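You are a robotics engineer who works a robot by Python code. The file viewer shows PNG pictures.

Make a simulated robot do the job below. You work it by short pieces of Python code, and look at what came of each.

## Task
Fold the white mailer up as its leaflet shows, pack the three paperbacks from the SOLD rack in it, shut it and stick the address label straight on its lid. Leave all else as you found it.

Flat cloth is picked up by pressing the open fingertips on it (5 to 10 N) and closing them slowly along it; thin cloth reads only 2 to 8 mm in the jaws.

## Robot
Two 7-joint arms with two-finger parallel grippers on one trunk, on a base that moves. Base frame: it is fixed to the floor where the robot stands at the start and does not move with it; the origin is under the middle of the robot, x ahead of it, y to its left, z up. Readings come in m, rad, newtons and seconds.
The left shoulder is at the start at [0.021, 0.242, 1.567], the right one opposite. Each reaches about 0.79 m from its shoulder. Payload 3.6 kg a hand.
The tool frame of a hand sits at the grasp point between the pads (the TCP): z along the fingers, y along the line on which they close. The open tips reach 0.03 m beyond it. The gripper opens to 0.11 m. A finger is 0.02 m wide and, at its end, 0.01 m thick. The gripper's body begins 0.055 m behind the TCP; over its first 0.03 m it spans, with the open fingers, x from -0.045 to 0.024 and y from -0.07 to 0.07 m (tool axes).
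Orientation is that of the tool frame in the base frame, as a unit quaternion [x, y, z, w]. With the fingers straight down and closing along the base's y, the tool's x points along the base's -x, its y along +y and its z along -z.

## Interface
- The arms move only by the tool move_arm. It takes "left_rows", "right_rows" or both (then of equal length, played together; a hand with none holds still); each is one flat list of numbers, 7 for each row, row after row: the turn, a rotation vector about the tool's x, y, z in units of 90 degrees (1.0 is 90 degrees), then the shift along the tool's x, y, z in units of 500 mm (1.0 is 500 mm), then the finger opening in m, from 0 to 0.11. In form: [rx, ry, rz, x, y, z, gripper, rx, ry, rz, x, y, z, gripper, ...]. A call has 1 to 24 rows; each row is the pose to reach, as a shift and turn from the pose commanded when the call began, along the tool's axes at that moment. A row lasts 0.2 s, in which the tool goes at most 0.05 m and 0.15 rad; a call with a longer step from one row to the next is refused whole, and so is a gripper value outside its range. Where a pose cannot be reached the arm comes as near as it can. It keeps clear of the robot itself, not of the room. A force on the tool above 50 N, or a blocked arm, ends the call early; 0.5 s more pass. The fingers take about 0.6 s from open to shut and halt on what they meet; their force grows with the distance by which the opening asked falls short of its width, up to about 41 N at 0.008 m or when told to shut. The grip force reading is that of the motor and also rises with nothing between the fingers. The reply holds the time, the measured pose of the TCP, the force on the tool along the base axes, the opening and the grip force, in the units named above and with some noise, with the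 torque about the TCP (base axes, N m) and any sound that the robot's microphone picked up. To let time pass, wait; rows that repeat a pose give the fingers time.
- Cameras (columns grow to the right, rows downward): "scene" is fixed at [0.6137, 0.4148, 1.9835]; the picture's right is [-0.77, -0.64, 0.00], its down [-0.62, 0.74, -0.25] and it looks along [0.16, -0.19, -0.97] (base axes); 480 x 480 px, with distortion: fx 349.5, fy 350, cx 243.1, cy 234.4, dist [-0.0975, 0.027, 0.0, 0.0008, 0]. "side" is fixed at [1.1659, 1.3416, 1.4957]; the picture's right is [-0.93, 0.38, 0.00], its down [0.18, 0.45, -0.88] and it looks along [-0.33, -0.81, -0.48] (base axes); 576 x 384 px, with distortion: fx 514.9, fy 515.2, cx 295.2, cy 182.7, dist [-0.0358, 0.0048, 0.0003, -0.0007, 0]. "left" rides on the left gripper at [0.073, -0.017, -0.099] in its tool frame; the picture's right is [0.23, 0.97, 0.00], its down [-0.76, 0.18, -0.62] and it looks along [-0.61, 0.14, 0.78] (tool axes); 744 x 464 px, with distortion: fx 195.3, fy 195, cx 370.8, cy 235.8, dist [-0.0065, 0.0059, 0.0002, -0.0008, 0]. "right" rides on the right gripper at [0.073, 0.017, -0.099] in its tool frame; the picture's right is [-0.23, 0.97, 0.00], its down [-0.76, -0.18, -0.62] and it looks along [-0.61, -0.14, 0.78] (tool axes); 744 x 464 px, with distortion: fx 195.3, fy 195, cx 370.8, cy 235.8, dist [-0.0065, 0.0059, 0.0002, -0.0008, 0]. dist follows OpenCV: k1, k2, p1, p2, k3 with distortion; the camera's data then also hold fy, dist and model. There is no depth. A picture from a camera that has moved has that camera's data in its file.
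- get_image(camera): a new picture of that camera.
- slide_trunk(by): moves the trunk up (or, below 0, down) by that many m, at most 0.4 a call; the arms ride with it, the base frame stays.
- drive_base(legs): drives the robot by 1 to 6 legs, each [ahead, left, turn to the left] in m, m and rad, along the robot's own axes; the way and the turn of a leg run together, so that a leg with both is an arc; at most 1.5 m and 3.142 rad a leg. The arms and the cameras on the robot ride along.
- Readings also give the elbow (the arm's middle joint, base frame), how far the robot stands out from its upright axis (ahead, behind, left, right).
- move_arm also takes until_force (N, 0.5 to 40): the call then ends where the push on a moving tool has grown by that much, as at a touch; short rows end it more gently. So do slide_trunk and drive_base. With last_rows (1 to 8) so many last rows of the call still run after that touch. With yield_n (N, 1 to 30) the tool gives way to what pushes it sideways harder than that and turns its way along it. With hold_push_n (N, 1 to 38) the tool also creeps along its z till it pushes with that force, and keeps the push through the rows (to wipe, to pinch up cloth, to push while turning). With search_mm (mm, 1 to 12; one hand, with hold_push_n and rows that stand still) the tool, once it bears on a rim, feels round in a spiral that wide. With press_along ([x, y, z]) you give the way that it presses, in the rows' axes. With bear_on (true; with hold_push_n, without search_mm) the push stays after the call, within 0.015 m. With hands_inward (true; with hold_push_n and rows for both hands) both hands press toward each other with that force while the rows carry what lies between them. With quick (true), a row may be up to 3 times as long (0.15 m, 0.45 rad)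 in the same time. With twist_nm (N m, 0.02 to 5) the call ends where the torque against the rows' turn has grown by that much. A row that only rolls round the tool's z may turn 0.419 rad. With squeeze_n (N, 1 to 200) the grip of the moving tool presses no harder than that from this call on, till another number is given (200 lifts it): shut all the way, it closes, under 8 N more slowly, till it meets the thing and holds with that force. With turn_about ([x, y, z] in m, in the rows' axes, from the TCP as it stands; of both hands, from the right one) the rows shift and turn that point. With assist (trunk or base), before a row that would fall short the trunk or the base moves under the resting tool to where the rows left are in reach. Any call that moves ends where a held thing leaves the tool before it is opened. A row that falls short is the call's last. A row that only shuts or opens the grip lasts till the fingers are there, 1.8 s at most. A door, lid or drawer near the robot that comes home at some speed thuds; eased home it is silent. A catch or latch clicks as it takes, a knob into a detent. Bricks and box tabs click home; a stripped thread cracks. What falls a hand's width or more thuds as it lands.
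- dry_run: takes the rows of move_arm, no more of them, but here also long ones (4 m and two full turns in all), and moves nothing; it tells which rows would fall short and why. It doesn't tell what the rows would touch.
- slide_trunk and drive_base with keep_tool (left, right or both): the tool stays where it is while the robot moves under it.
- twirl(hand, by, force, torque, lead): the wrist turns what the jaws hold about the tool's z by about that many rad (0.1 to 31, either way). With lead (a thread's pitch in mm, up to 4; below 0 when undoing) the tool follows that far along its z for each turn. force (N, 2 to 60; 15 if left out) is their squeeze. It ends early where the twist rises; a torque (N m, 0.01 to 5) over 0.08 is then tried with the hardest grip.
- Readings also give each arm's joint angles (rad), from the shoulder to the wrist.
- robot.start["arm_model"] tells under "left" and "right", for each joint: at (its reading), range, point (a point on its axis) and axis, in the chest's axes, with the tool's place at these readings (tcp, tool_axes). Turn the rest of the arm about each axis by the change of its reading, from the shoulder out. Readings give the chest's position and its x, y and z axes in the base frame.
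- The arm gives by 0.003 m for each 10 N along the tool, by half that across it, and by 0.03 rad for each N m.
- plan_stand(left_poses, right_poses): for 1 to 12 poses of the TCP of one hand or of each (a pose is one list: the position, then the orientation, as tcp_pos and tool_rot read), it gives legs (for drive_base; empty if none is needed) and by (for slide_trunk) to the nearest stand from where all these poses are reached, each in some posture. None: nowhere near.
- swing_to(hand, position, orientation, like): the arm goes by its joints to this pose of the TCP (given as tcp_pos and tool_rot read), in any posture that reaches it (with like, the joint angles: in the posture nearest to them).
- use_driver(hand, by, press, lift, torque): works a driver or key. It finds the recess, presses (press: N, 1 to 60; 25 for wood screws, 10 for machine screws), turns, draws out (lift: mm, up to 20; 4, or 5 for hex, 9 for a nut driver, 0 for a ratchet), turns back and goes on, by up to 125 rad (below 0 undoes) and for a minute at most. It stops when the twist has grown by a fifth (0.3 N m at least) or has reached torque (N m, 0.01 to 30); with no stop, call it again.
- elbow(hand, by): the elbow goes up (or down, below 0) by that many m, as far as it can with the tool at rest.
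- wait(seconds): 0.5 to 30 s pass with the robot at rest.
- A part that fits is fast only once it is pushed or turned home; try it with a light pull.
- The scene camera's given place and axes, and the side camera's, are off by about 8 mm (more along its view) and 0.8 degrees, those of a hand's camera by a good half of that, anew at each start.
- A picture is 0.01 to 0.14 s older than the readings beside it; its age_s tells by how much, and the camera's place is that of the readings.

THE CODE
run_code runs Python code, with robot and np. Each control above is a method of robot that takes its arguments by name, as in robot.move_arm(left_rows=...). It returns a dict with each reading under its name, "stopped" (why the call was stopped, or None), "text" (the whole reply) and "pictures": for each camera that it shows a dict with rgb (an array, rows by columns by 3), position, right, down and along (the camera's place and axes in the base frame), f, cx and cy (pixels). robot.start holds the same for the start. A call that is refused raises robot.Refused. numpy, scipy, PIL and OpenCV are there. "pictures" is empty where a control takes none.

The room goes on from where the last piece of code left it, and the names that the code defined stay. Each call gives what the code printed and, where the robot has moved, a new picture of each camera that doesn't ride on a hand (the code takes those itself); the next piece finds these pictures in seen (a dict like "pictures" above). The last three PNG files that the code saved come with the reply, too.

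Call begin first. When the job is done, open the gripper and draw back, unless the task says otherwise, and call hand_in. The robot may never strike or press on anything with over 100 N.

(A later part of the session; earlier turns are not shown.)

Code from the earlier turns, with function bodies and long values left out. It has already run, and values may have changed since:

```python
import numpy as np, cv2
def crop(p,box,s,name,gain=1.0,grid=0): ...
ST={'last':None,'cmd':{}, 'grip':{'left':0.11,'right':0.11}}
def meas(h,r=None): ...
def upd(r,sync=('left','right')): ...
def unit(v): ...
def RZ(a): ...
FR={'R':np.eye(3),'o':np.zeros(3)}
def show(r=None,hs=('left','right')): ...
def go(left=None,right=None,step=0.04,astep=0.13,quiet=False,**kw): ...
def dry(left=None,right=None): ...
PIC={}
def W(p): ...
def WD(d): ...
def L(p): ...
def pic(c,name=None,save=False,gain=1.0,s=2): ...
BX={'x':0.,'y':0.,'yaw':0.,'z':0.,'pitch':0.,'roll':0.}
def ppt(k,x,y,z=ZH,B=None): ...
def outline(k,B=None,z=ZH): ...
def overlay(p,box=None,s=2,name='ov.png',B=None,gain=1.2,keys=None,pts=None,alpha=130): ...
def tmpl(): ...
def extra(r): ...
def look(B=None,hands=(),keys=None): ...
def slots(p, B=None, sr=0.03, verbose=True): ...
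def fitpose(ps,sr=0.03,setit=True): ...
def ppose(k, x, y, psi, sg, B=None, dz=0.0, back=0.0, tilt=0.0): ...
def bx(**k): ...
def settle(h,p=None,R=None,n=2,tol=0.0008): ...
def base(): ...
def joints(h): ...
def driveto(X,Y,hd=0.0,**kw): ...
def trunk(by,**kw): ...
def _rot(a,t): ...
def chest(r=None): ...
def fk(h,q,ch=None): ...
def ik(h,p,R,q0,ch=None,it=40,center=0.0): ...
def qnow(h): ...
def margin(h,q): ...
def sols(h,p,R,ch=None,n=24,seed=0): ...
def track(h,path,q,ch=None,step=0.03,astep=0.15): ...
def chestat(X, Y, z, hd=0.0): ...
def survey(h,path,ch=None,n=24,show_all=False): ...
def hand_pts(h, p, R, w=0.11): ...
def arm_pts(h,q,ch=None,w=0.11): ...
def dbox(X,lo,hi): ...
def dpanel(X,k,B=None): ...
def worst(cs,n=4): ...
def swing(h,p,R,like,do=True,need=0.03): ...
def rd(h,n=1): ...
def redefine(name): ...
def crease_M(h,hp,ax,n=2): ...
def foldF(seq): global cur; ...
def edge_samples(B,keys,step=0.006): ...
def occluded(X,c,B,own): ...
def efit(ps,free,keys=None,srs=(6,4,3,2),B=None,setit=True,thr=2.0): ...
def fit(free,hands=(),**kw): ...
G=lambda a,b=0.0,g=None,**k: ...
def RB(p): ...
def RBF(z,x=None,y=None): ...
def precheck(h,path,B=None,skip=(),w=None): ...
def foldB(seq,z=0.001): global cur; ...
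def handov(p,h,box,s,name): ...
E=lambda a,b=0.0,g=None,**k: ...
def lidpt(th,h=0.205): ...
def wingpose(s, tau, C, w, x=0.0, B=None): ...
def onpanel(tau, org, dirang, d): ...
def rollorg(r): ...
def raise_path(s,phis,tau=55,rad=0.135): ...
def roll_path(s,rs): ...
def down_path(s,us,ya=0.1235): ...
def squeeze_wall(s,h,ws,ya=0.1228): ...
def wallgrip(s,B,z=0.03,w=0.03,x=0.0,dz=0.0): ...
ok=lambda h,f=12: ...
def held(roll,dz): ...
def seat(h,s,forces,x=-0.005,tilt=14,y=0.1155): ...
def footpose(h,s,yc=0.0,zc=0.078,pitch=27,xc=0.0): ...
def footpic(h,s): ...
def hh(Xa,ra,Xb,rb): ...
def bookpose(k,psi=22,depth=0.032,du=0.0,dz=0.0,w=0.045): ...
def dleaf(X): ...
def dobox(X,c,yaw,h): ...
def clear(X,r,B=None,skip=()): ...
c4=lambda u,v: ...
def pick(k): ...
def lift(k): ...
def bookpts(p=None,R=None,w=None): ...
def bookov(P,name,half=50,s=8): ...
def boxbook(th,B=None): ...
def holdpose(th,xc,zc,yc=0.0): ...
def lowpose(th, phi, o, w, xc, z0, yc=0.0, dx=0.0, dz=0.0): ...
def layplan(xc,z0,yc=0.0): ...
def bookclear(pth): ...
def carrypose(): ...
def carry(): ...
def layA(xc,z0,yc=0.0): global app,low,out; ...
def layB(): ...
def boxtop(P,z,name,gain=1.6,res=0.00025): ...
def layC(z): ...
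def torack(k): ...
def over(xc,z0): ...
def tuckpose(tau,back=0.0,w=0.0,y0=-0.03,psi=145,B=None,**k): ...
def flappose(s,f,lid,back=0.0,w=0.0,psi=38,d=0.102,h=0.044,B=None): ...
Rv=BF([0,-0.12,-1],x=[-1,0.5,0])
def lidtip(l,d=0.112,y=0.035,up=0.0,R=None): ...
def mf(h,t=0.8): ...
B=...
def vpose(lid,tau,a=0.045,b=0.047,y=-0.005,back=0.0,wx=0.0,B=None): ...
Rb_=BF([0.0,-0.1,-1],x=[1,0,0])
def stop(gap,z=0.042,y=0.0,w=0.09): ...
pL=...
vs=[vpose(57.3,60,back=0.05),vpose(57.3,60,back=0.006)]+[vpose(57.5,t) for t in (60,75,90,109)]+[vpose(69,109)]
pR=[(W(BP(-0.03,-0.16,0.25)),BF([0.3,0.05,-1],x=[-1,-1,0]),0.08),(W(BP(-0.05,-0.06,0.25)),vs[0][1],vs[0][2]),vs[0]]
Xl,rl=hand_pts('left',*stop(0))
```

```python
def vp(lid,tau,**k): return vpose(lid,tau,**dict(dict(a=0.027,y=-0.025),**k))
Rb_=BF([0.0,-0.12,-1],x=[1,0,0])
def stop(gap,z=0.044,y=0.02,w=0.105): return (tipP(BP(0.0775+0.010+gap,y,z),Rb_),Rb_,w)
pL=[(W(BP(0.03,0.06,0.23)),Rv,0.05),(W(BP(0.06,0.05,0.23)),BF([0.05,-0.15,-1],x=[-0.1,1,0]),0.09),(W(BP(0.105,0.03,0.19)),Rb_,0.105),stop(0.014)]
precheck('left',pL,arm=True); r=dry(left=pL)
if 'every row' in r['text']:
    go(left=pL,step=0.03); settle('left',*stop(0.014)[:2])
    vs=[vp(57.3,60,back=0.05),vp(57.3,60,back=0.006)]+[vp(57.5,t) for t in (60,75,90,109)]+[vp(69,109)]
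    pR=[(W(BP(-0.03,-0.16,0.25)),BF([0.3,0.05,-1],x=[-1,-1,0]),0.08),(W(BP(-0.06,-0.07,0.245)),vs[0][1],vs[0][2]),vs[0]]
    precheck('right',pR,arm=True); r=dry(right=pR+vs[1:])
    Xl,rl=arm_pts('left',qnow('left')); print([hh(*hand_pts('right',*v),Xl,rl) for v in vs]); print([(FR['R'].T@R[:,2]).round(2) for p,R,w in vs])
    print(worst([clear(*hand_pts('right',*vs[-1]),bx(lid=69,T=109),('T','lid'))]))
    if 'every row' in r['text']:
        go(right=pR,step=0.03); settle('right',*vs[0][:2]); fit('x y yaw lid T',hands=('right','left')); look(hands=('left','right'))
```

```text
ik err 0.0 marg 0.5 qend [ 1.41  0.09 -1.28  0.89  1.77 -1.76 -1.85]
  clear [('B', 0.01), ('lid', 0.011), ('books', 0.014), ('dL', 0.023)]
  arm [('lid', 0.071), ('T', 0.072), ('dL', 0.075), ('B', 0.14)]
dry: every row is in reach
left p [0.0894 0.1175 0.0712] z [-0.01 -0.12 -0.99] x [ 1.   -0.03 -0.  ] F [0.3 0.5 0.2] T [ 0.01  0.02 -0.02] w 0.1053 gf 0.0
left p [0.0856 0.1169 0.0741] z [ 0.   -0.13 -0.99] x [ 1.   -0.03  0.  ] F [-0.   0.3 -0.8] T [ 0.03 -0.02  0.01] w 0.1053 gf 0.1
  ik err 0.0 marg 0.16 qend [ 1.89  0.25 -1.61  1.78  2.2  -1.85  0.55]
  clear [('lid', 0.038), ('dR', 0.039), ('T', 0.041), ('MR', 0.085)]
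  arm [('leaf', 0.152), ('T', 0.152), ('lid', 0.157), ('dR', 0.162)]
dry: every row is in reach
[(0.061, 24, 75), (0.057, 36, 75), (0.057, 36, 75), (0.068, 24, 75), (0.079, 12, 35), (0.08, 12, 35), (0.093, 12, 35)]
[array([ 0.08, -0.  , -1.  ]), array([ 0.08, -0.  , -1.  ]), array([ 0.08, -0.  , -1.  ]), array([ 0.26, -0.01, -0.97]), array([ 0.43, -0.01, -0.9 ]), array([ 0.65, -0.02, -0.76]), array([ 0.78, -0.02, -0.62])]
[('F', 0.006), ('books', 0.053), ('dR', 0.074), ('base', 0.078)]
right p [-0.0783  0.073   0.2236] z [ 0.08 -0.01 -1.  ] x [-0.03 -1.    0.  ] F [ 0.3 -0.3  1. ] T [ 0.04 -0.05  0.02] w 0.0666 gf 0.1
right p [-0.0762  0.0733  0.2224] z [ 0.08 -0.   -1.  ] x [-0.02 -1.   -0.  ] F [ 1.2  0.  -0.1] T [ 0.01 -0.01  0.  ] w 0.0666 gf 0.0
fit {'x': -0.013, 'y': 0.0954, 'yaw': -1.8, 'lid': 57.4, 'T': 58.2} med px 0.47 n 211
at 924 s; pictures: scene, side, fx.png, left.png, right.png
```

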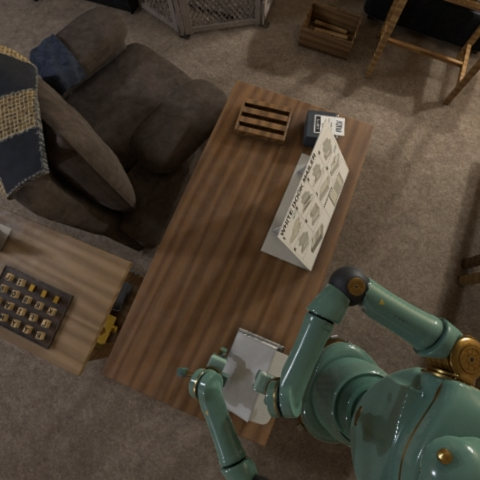

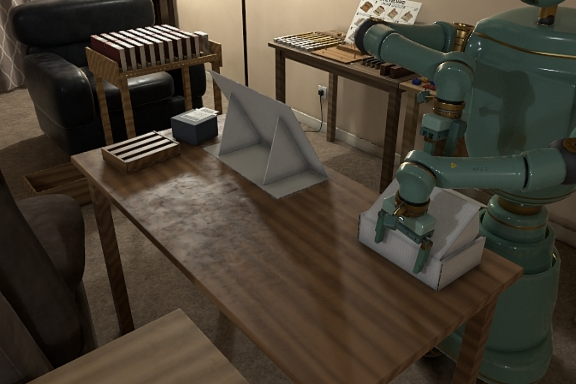

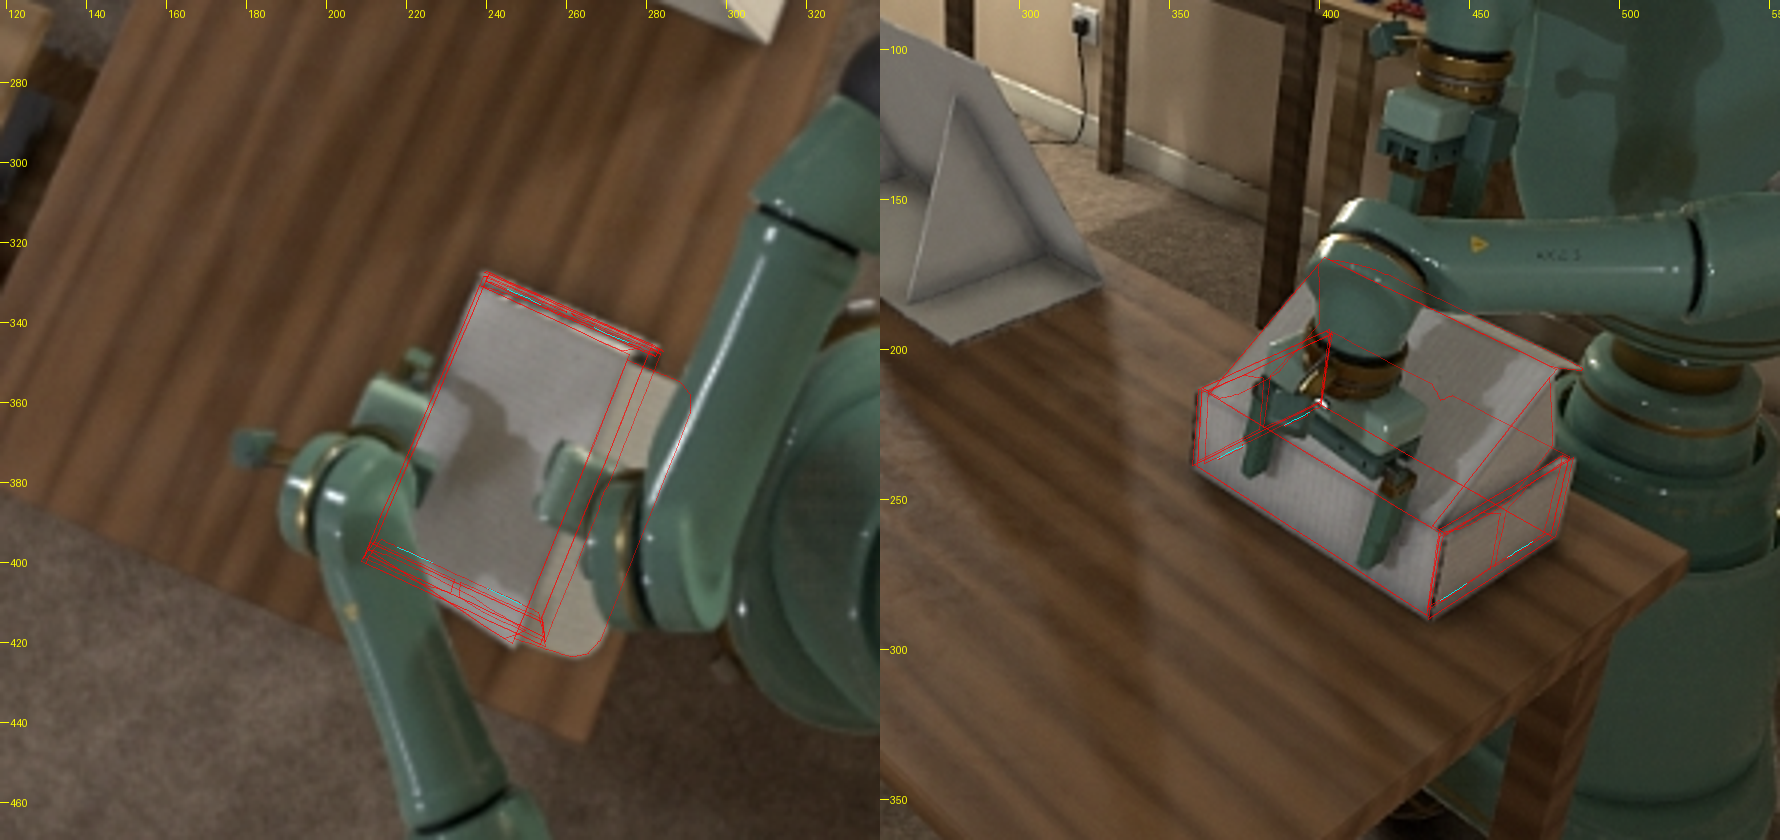

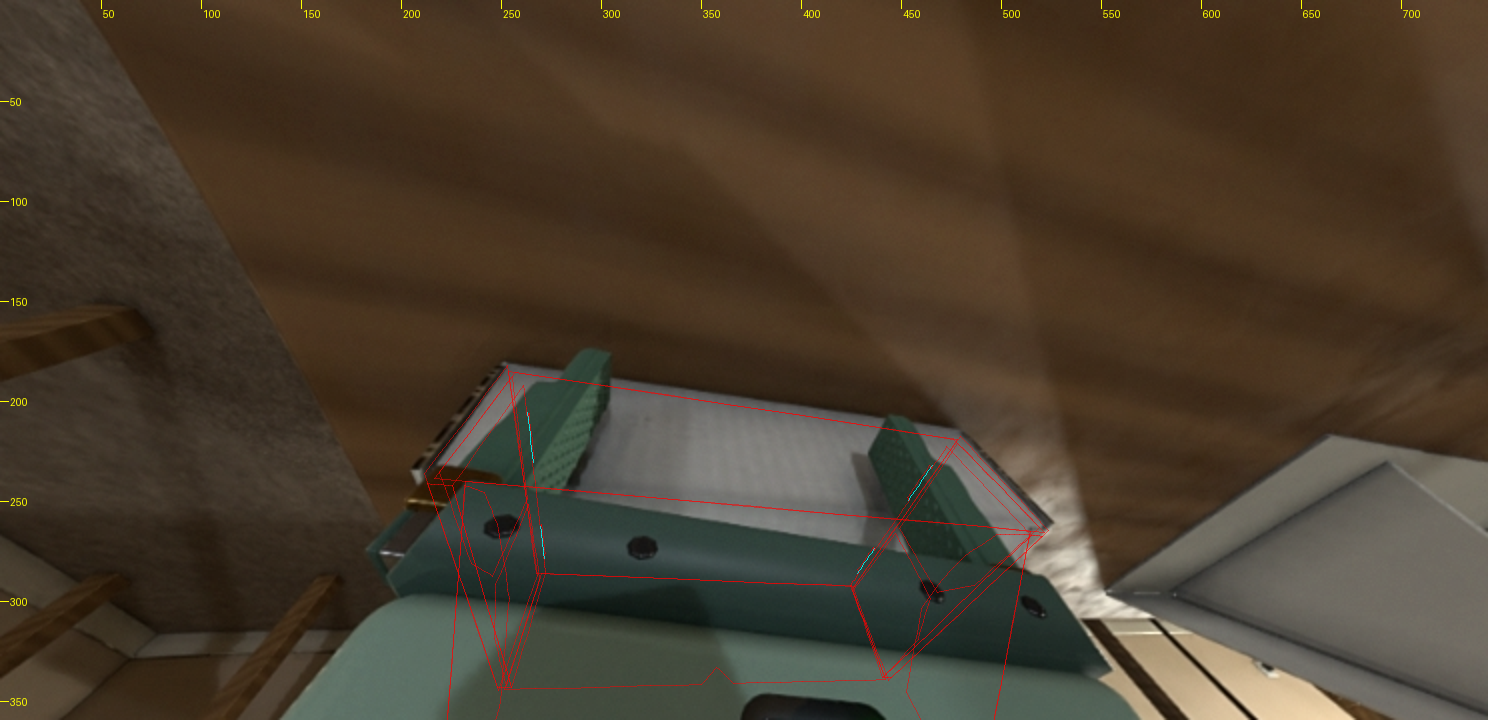

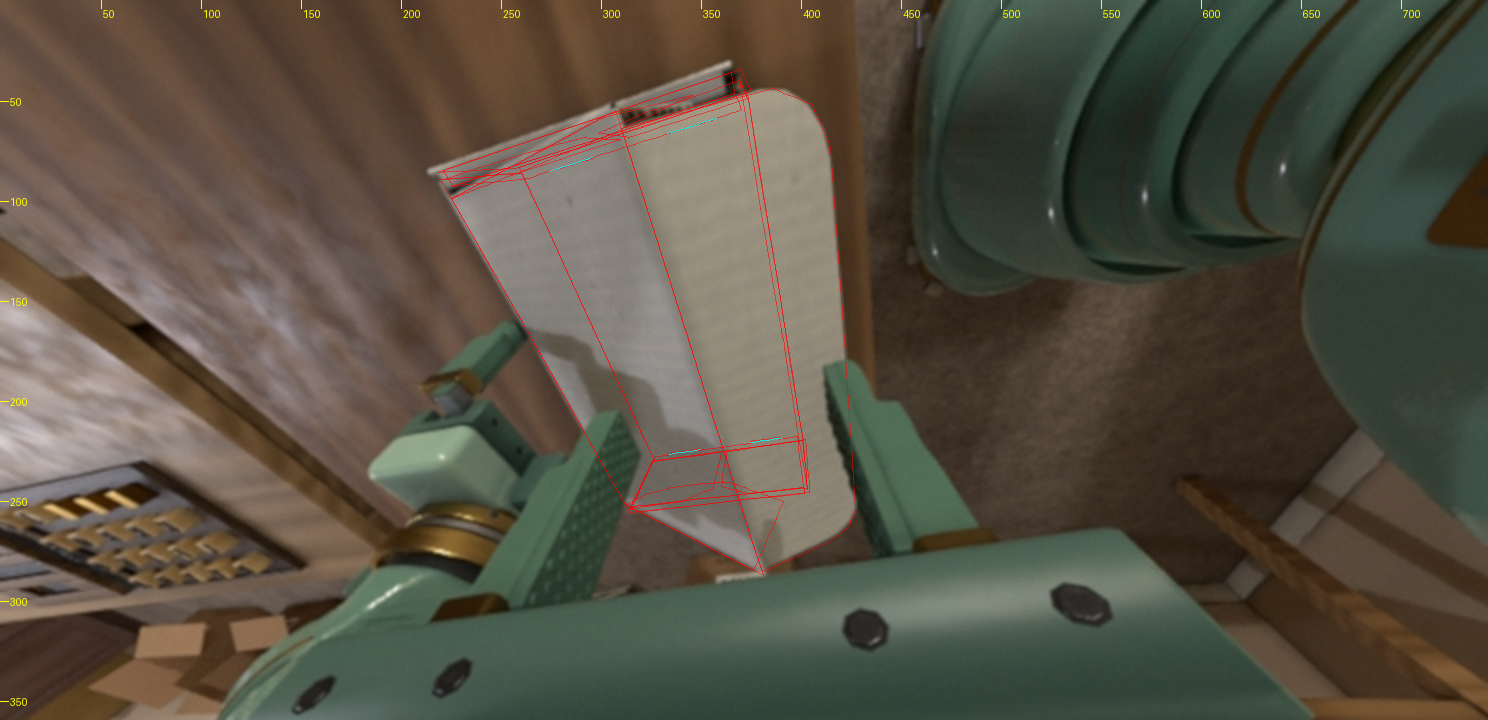

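```python
BX.update(x=-0.0135,y=0.096,T=59)
go(left=[stop(0.001)],step=0.002,until_force=1.5)
def vp(lid,tau,**k): return vpose(lid,tau,**dict(dict(a=0.027+0.009*np.clip((tau-60)/49,0,1),y=-0.025),**k))
B0=dict(BX)
go(right=[vp(57.3,59,back=0.008)],step=0.015,quiet=True)
for t0,t1 in ((59,80),(80,95),(95,108)):
    go(right=[vp(57.5,t,B=B0) for t in np.linspace(t0,t1,7)],step=0.004,astep=0.05); show(hs=['left'])
    Bf=fit('x lid T',hands=('right',),B=bx(T=t1-3),setit=False,srs=(8,6,4,3,2))
    if not ST['ok'] or Bf['lid']>63: break
look(Bf,hands=('right',))
```

```text
>> stopped in row 6 (left hand): the force on the tool changed by as much as was asked; the commanded pose now lies on the row's line, as far along as the tool got
left p [0.0778 0.1176 0.0737] z [-0.   -0.13 -0.99] x [ 1.   -0.03  0.  ] F [ 0.4 -0.2  1. ] T [-0.04  0.    0.01] w 0.1053 gf 0.1
right p [-0.0725  0.0725  0.1636] z [ 0.26 -0.01 -0.96] x [-0.03 -1.   -0.  ] F [-1.7  0.1  1.7] T [-0.02  0.12  0.03] w 0.0622 gf 1.0
left p [0.0777 0.1174 0.074 ] z [ 0.   -0.13 -0.99] x [ 1.   -0.03  0.  ] F [-0.   0.2  0.1] T [0.03 0.   0.06] w 0.1054 gf 0.0
fit {'x': -0.0128, 'lid': 57.0, 'T': 74.9} med px 0.50 n 176
right p [-0.0713  0.0738  0.1591] z [ 0.39 -0.02 -0.92] x [-0.03 -1.    0.  ] F [-3.4 -0.9  2.8] T [-0.02  0.16  0.03] w 0.0576 gf 0.8
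left p [0.0778 0.1173 0.0741] z [ 0.   -0.13 -0.99] x [ 1.   -0.03  0.  ] F [ 1.6 -0.1 -0.2] T [ 0.02 -0.03  0.02] w 0.1053 gf 0.1
fit {'x': -0.0134, 'lid': 56.9, 'T': 90.1} med px 0.50 n 165
right p [-0.0672  0.0733  0.154 ] z [ 0.49 -0.01 -0.87] x [-0.03 -1.   -0.  ] F [-3.9 -1.6  2.5] T [0.   0.14 0.02] w 0.0525 gf 1.6
left p [0.078  0.1176 0.0741] z [ 0.   -0.13 -0.99] x [ 1.   -0.02  0.  ] F [ 2.1  0.9 -0.7] T [ 0.02 -0.05  0.06] w 0.1052 gf 0.0
fit {'x': -0.0148, 'lid': 57.2, 'T': 104.7} med px 0.52 n 187
at 933 s; pictures: scene, side, fx.png, right.png
```

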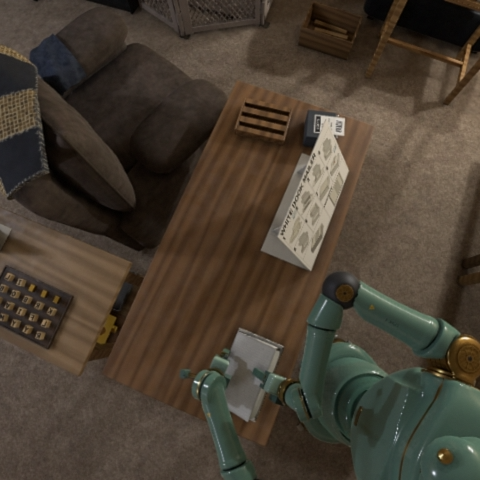

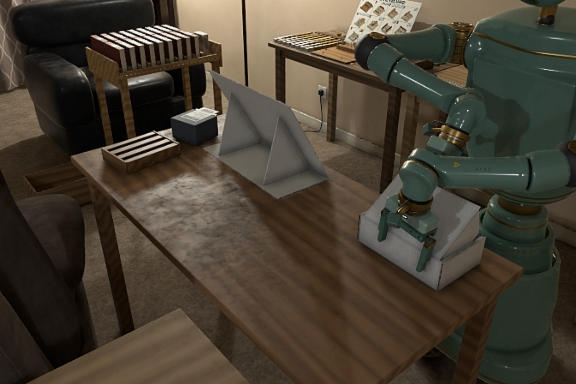

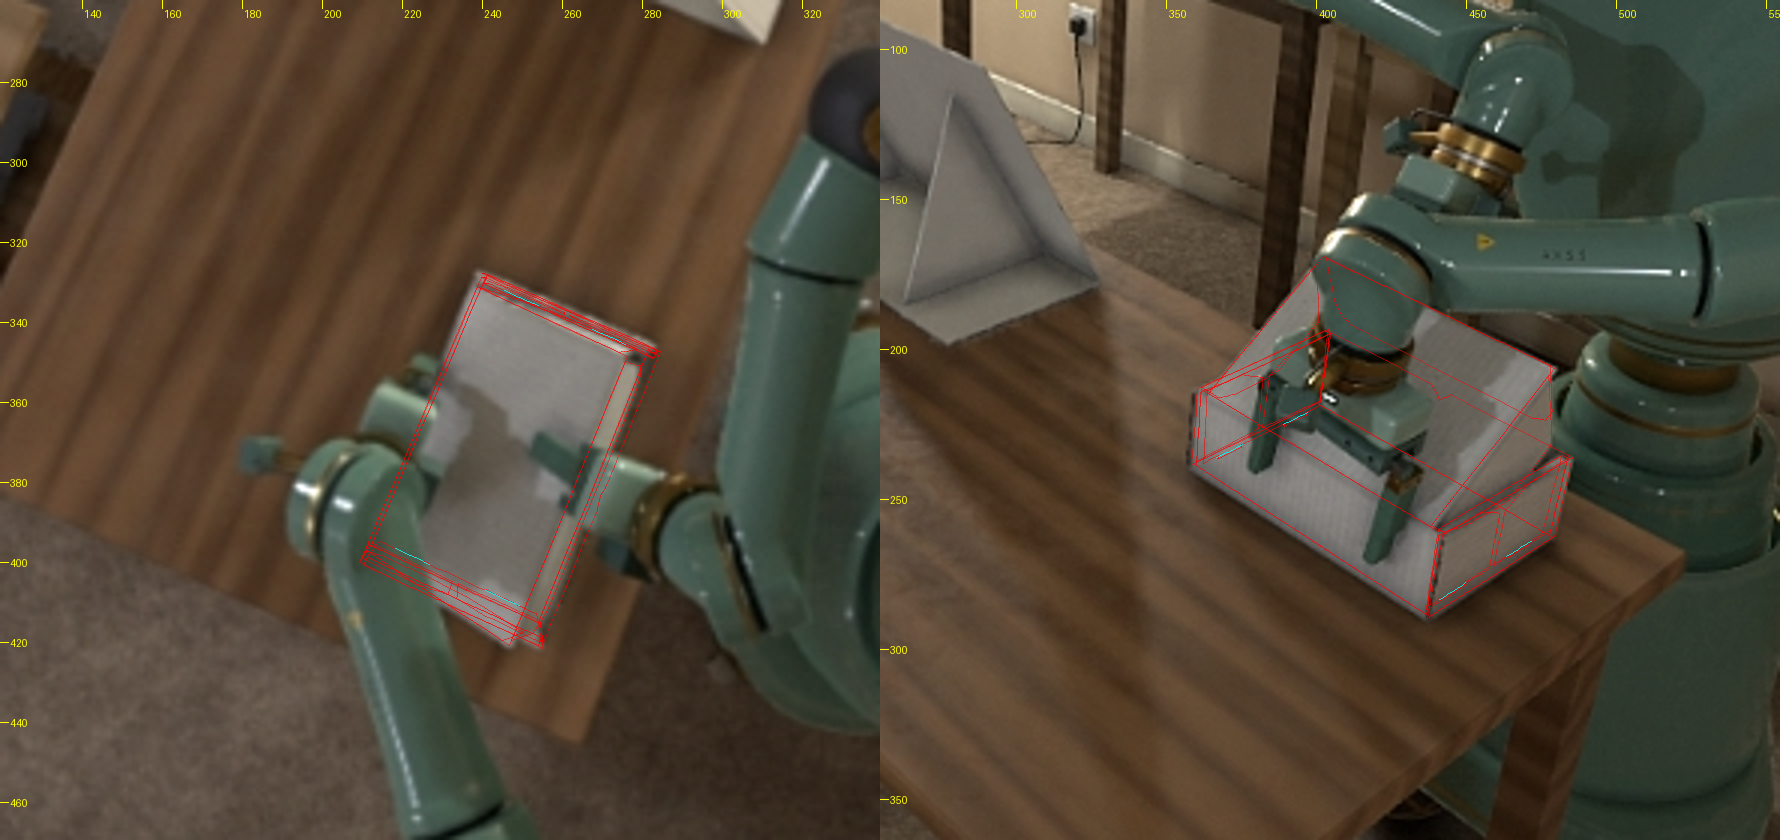

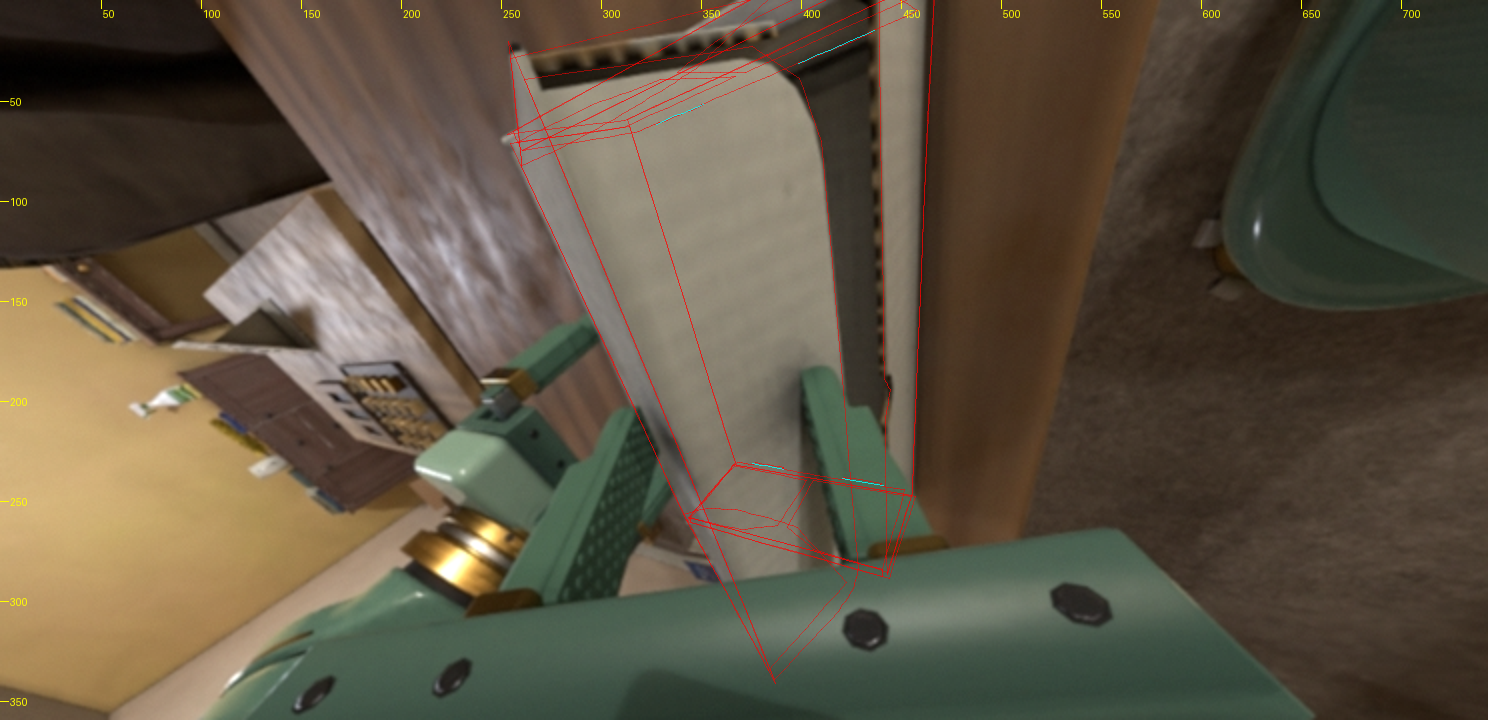

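```python
def tipgap(B):
    tip=ppt('T',0.3685,0,0.0,B); wl=ppt('F',-0.1495,0.05,0.003,B); e=RZ(B['yaw'])[:,0]; return round(float((tip-wl)@e),4),round(float(tip[2]-wl[2]),4)
print(tipgap(Bf))
go(right=[vp(57.5,110,B=B0),vp(58.5,112,B=B0),vp(60,112,B=B0),vp(62,112,B=B0),vp(63.5,112,B=B0)],step=0.003,astep=0.04); show(hs=['left'])
Bf=fit('x lid T',hands=('right',),B=bx(T=108,lid=63),setit=False,srs=(8,6,4,3,2)); print(tipgap(Bf))
overlay(PIC['right'],(230,0,530,300),4,'right.png',Bf,keys=['T','F'],alpha=70)
```

```text
(0.0052, 0.0205)
right p [-0.0736  0.0731  0.1387] z [ 0.62 -0.02 -0.78] x [-0.03 -1.   -0.  ] F [-1.7 -0.7  1.7] T [0.   0.1  0.02] w 0.0497 gf 0.3
left p [0.078  0.1176 0.0741] z [ 0.   -0.13 -0.99] x [ 1.   -0.02  0.  ] F [2.7 0.7 0. ] T [ 0.01 -0.03  0.06] w 0.1053 gf 0.1
fit {'x': -0.014, 'lid': 62.1, 'T': 108.9} med px 0.26 n 198
(0.0089, 0.0066)
at 935 s; pictures: scene, side, right.png
```

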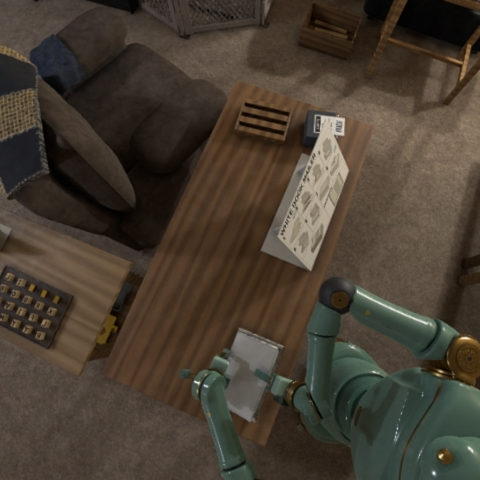

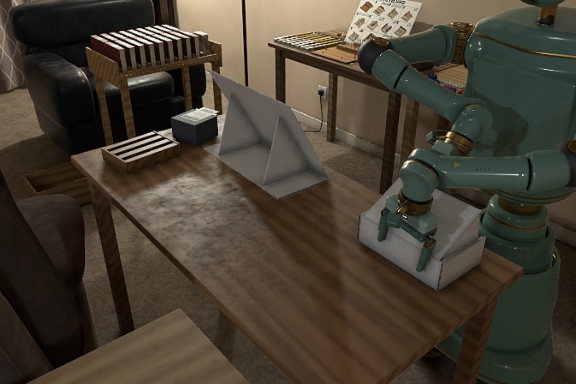

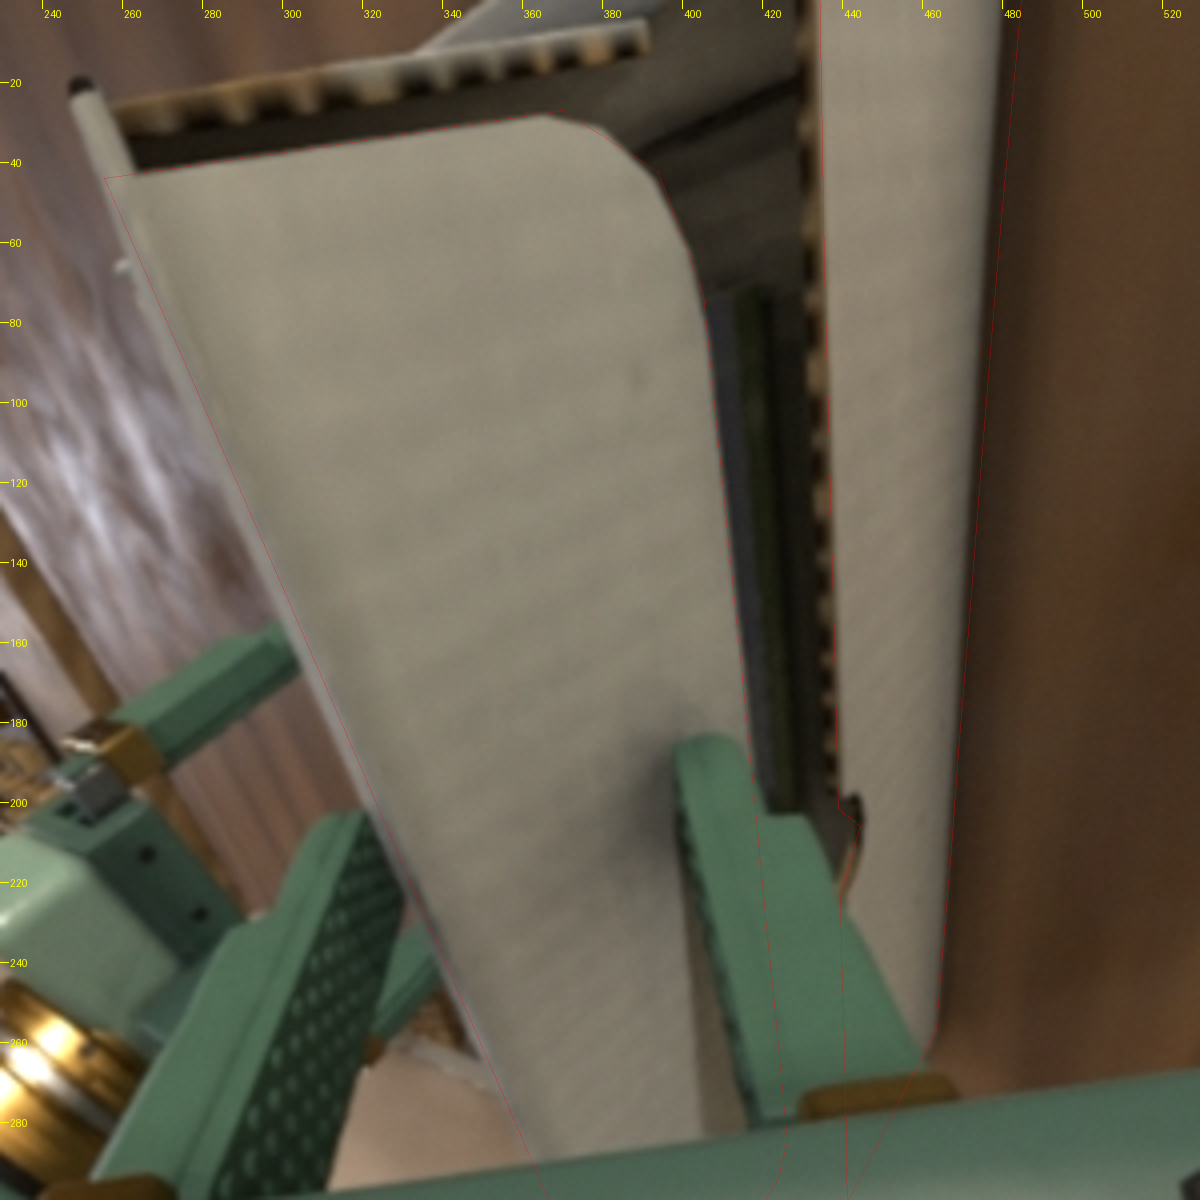

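```python
print(worst([clear(*hand_pts('right',*vp(70,108,B=B0)),dict(B0,lid=70,T=108),('T','lid'))]))
go(right=[vp(65,111,B=B0),vp(66.5,110,B=B0),vp(68,109,B=B0),vp(70,108,B=B0)],step=0.003,astep=0.04); show(hs=['left'])
Bf=fit('x lid T F',hands=('right',),B=bx(T=105,lid=68.5),setit=False,srs=(6,4,3,2)); print(tipgap(Bf))
overlay(PIC['right'],(230,0,530,300),4,'right.png',Bf,keys=['T','F'],alpha=70)
```

```text
[('F', 0.004), ('books', 0.052), ('dR', 0.074), ('base', 0.077)]
right p [-0.0799  0.0721  0.1235] z [ 0.67 -0.02 -0.74] x [-0.03 -1.    0.  ] F [ 1.4 -0.2  1.5] T [-0.03 -0.01  0.03] w 0.0515 gf 3.0
left p [0.078  0.1174 0.074 ] z [ 0.   -0.13 -0.99] x [ 1.   -0.02  0.  ] F [0.5 0.5 0.6] T [-0.03 -0.04  0.  ] w 0.1053 gf 0.0
fit {'x': -0.0127, 'lid': 70.3, 'T': 107.5, 'F': 87.2} med px 0.30 n 129
(0.0103, -0.014)
at 937 s; pictures: scene, side, right.png
```

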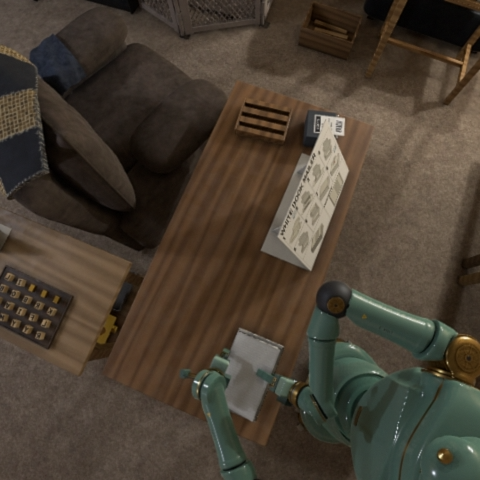

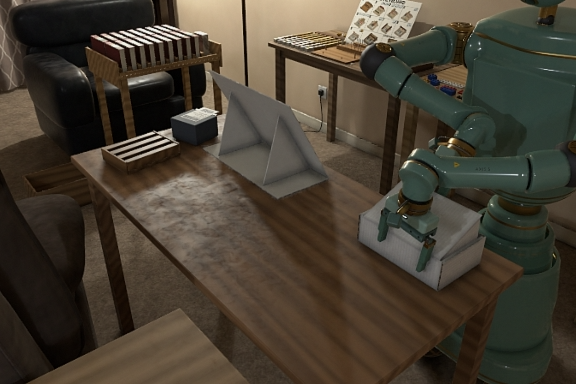

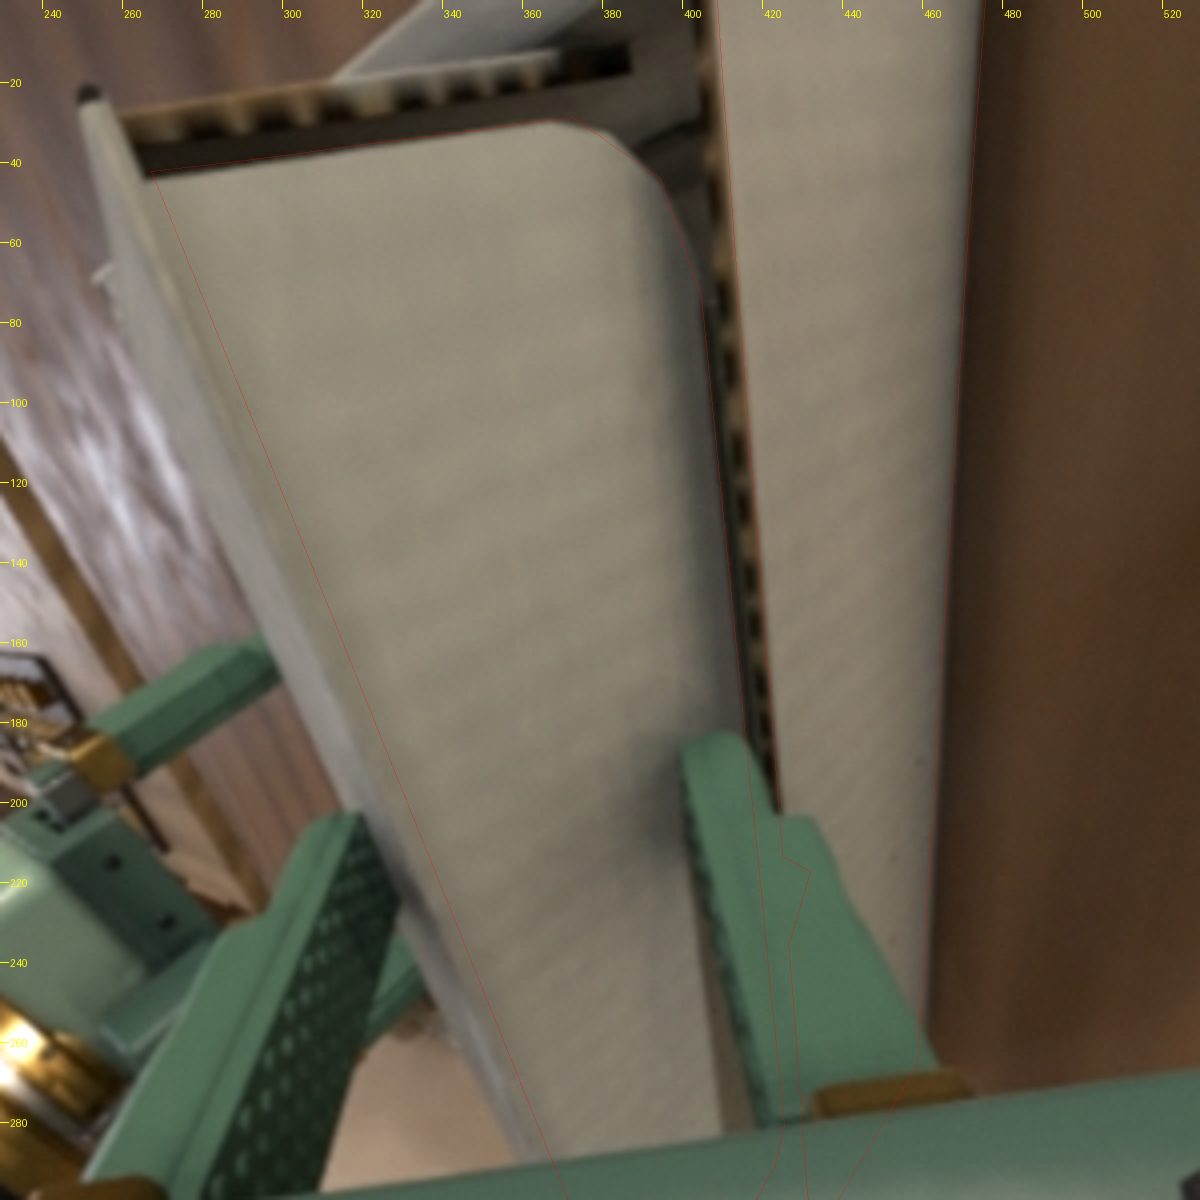

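```python
def abpose(A,Bp,B=None):
    B=B or BX; A=W(A); Bp=W(Bp); w=np.linalg.norm(A-Bp)
    ex=WD(RZ(B['yaw'])@[0,-1,0]); ey=unit(Bp-A); ez=np.cross(ex,ey)
    if ez[2]>0: ey=-ey; ez=-ez
    return ((A+Bp)/2-0.03*ez,np.array([ex,ey,ez]).T,w)
def Apt(l,a=0.036,y=-0.025): return ppt('lid',0.2995-a,y,0.0,dict(B0,lid=l))
Bs=ppt('T',0.2995+0.047,-0.025,0.0,dict(B0,lid=70,T=108)); exb=RZ(B0['yaw'])[:,0]
sw=[abpose(Apt(70+min(1.5,i*0.3)),Bs-exb*dx+np.array([0,0,dz]),B0) for i,(dx,dz) in enumerate(((0.003,0.001),(0.007,0.002),(0.012,0.003),(0.019,0.004),(0.027,0.005),(0.036,0.006),(0.042,0.006)))]
def pushpose(l,tilt=14,w=0.082):
    t=np.radians(tilt); A=Apt(l); return abpose(A,A-exb*w*np.cos(t)-np.array([0,0,w*np.sin(t)]),B0)
print([round(np.degrees(np.arccos(-R[2,2]))) for p,R,w in sw],[round(w,3) for p,R,w in sw])
print(worst([clear(*hand_pts('right',*v),dict(B0,lid=71,T=100,F=86),('T','lid')) for v in sw+[pushpose(l) for l in (75,85,92)]]))
r=dry(right=sw+[pushpose(l) for l in (75,85,92)])
if 'every row' in r['text']:
    go(right=sw,step=0.004,astep=0.07)
    Bf=fit('x lid T F',hands=('right',),B=bx(T=98,lid=71,F=86),setit=False,srs=(6,4,3,2)); overlay(PIC['right'],(230,0,530,300),3,'c1.png',Bf,keys=['T','F'],alpha=70)
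    if ST['ok'] and Bf['T']>88:
        go(right=[pushpose(l) for l in (73,76,79,82)],step=0.003,astep=0.05)
        Bf=fit('x lid T F',hands=('right',),B=bx(T=95,lid=81,F=86),setit=False,srs=(6,4,3,2)); overlay(PIC['right'],(230,0,530,300),3,'c2.png',Bf,keys=['T','F'],alpha=70)
```

```text
[39, 36, 32, 27, 23, 20, 18] [np.float64(0.054), np.float64(0.056), np.float64(0.059), np.float64(0.064), np.float64(0.07), np.float64(0.078), np.float64(0.084)]
[('F', 0.006), ('books', 0.033), ('table', 0.056), ('base', 0.069)]
dry: every row is in reach
right p [-0.0892  0.0737  0.132 ] z [ 0.32 -0.01 -0.95] x [-0.04 -1.   -0.  ] F [ 3.8 -0.2  3. ] T [-0.04 -0.2   0.  ] w 0.0836 gf 2.5
fit {'x': -0.0128, 'lid': 68.7, 'T': 98.4, 'F': 87.8} med px 0.48 n 231
right p [-0.094   0.0727  0.1153] z [ 0.25 -0.01 -0.97] x [-0.04 -1.   -0.  ] F [-0.2 -0.5  2.6] T [-0.03 -0.1  -0.04] w 0.0817 gf 0.0
fit {'x': -0.0127, 'lid': 80.1, 'T': 84.2, 'F': 85.1} med px 0.47 n 197
at 942 s; pictures: scene, side, c1.png, c2.png
```

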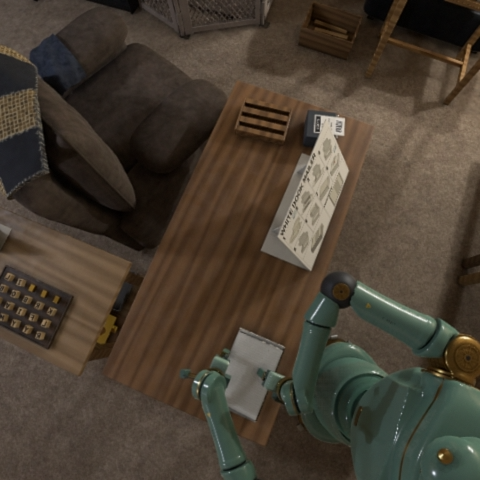

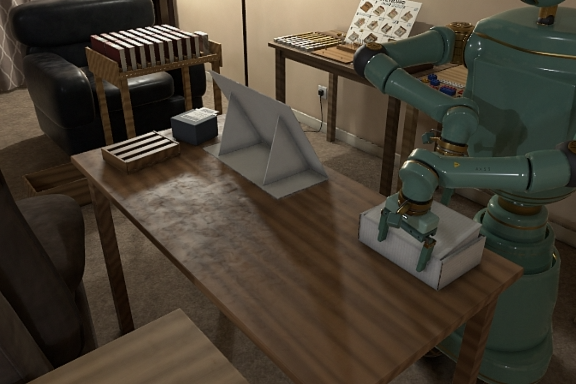

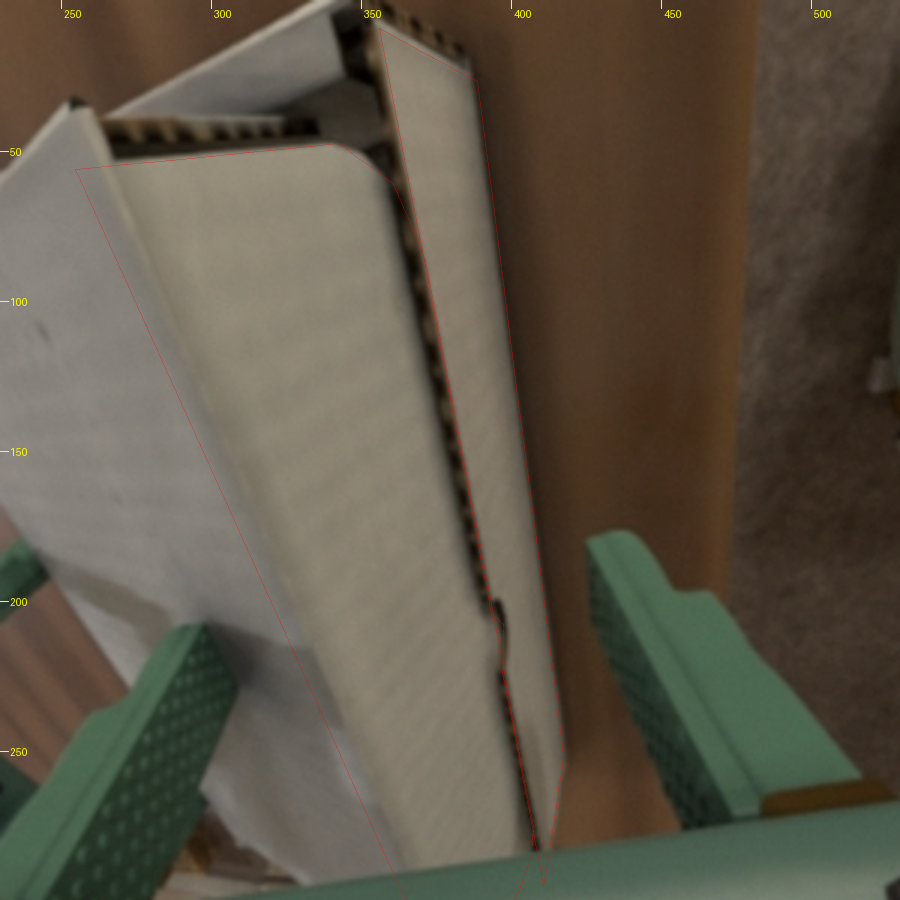

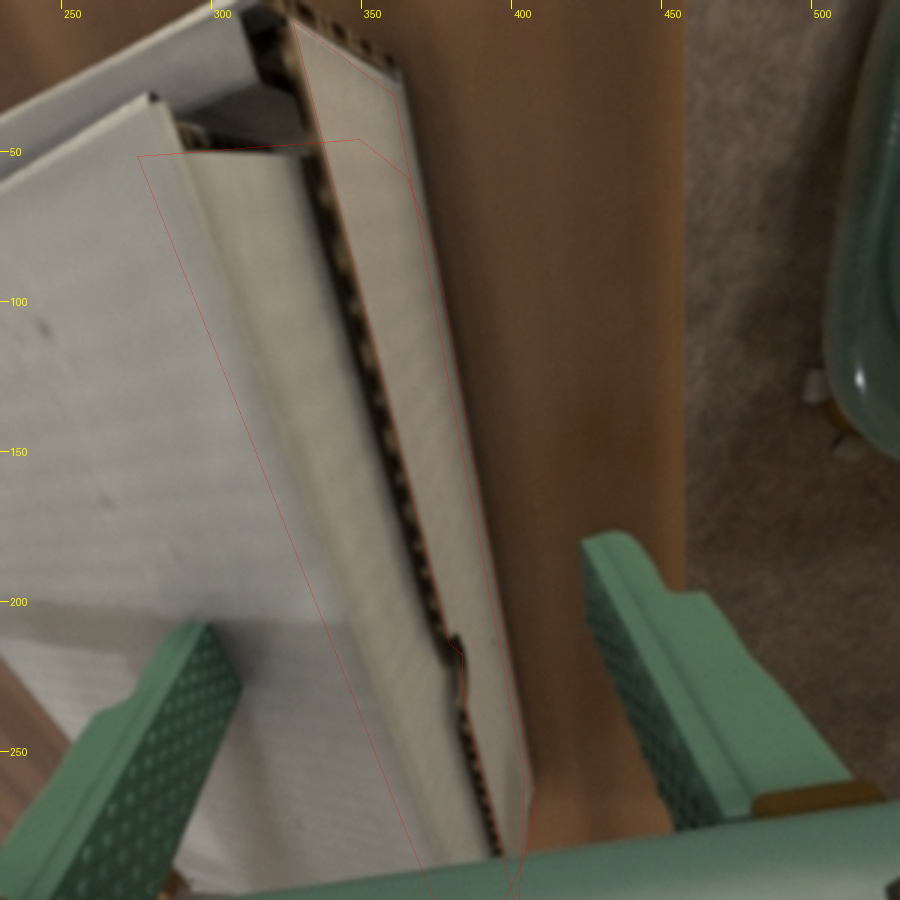

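```python
go(right=[pushpose(l) for l in (85,88,90,92,94)],step=0.002,astep=0.05,until_force=7)
print(mf('right'),mf('left')); p,R=meas('right'); A_=L(p+R@[0,-ST['last']['right_grip_width']/2,0.03]); print('A tip',A_,L(p+R@[0,ST['last']['right_grip_width']/2,0.03]))
P=pic('right'); crop(P,(130,0,530,300),3,'c1.png',1.2,50)
go(right=[(p+[0,0,0.02],R)],step=0.004); upd(robot.wait(seconds=1.0),sync=('right',))
P=pic('right'); crop(P,(130,0,530,300),3,'c2.png',1.2,50)
```

```text
right p [-0.0958  0.0746  0.0924] z [ 0.25 -0.01 -0.97] x [-0.03 -1.   -0.  ] F [0.7 0.2 2.3] T [ 0.05 -0.13  0.04] w 0.0818 gf 0.8
[0.94 0.54 2.16] [-0.29  0.14 -0.17]
A tip [-0.049   0.0729  0.0733] [-0.1282  0.0755  0.0531]
right p [-0.0949  0.0745  0.1106] z [ 0.24 -0.01 -0.97] x [-0.03 -1.   -0.  ] F [ 0.2 -0.1  0.7] T [-0.01 -0.03  0.  ] w 0.0818 gf 0.0
at 949 s; pictures: scene, side, c1.png, c2.png
```

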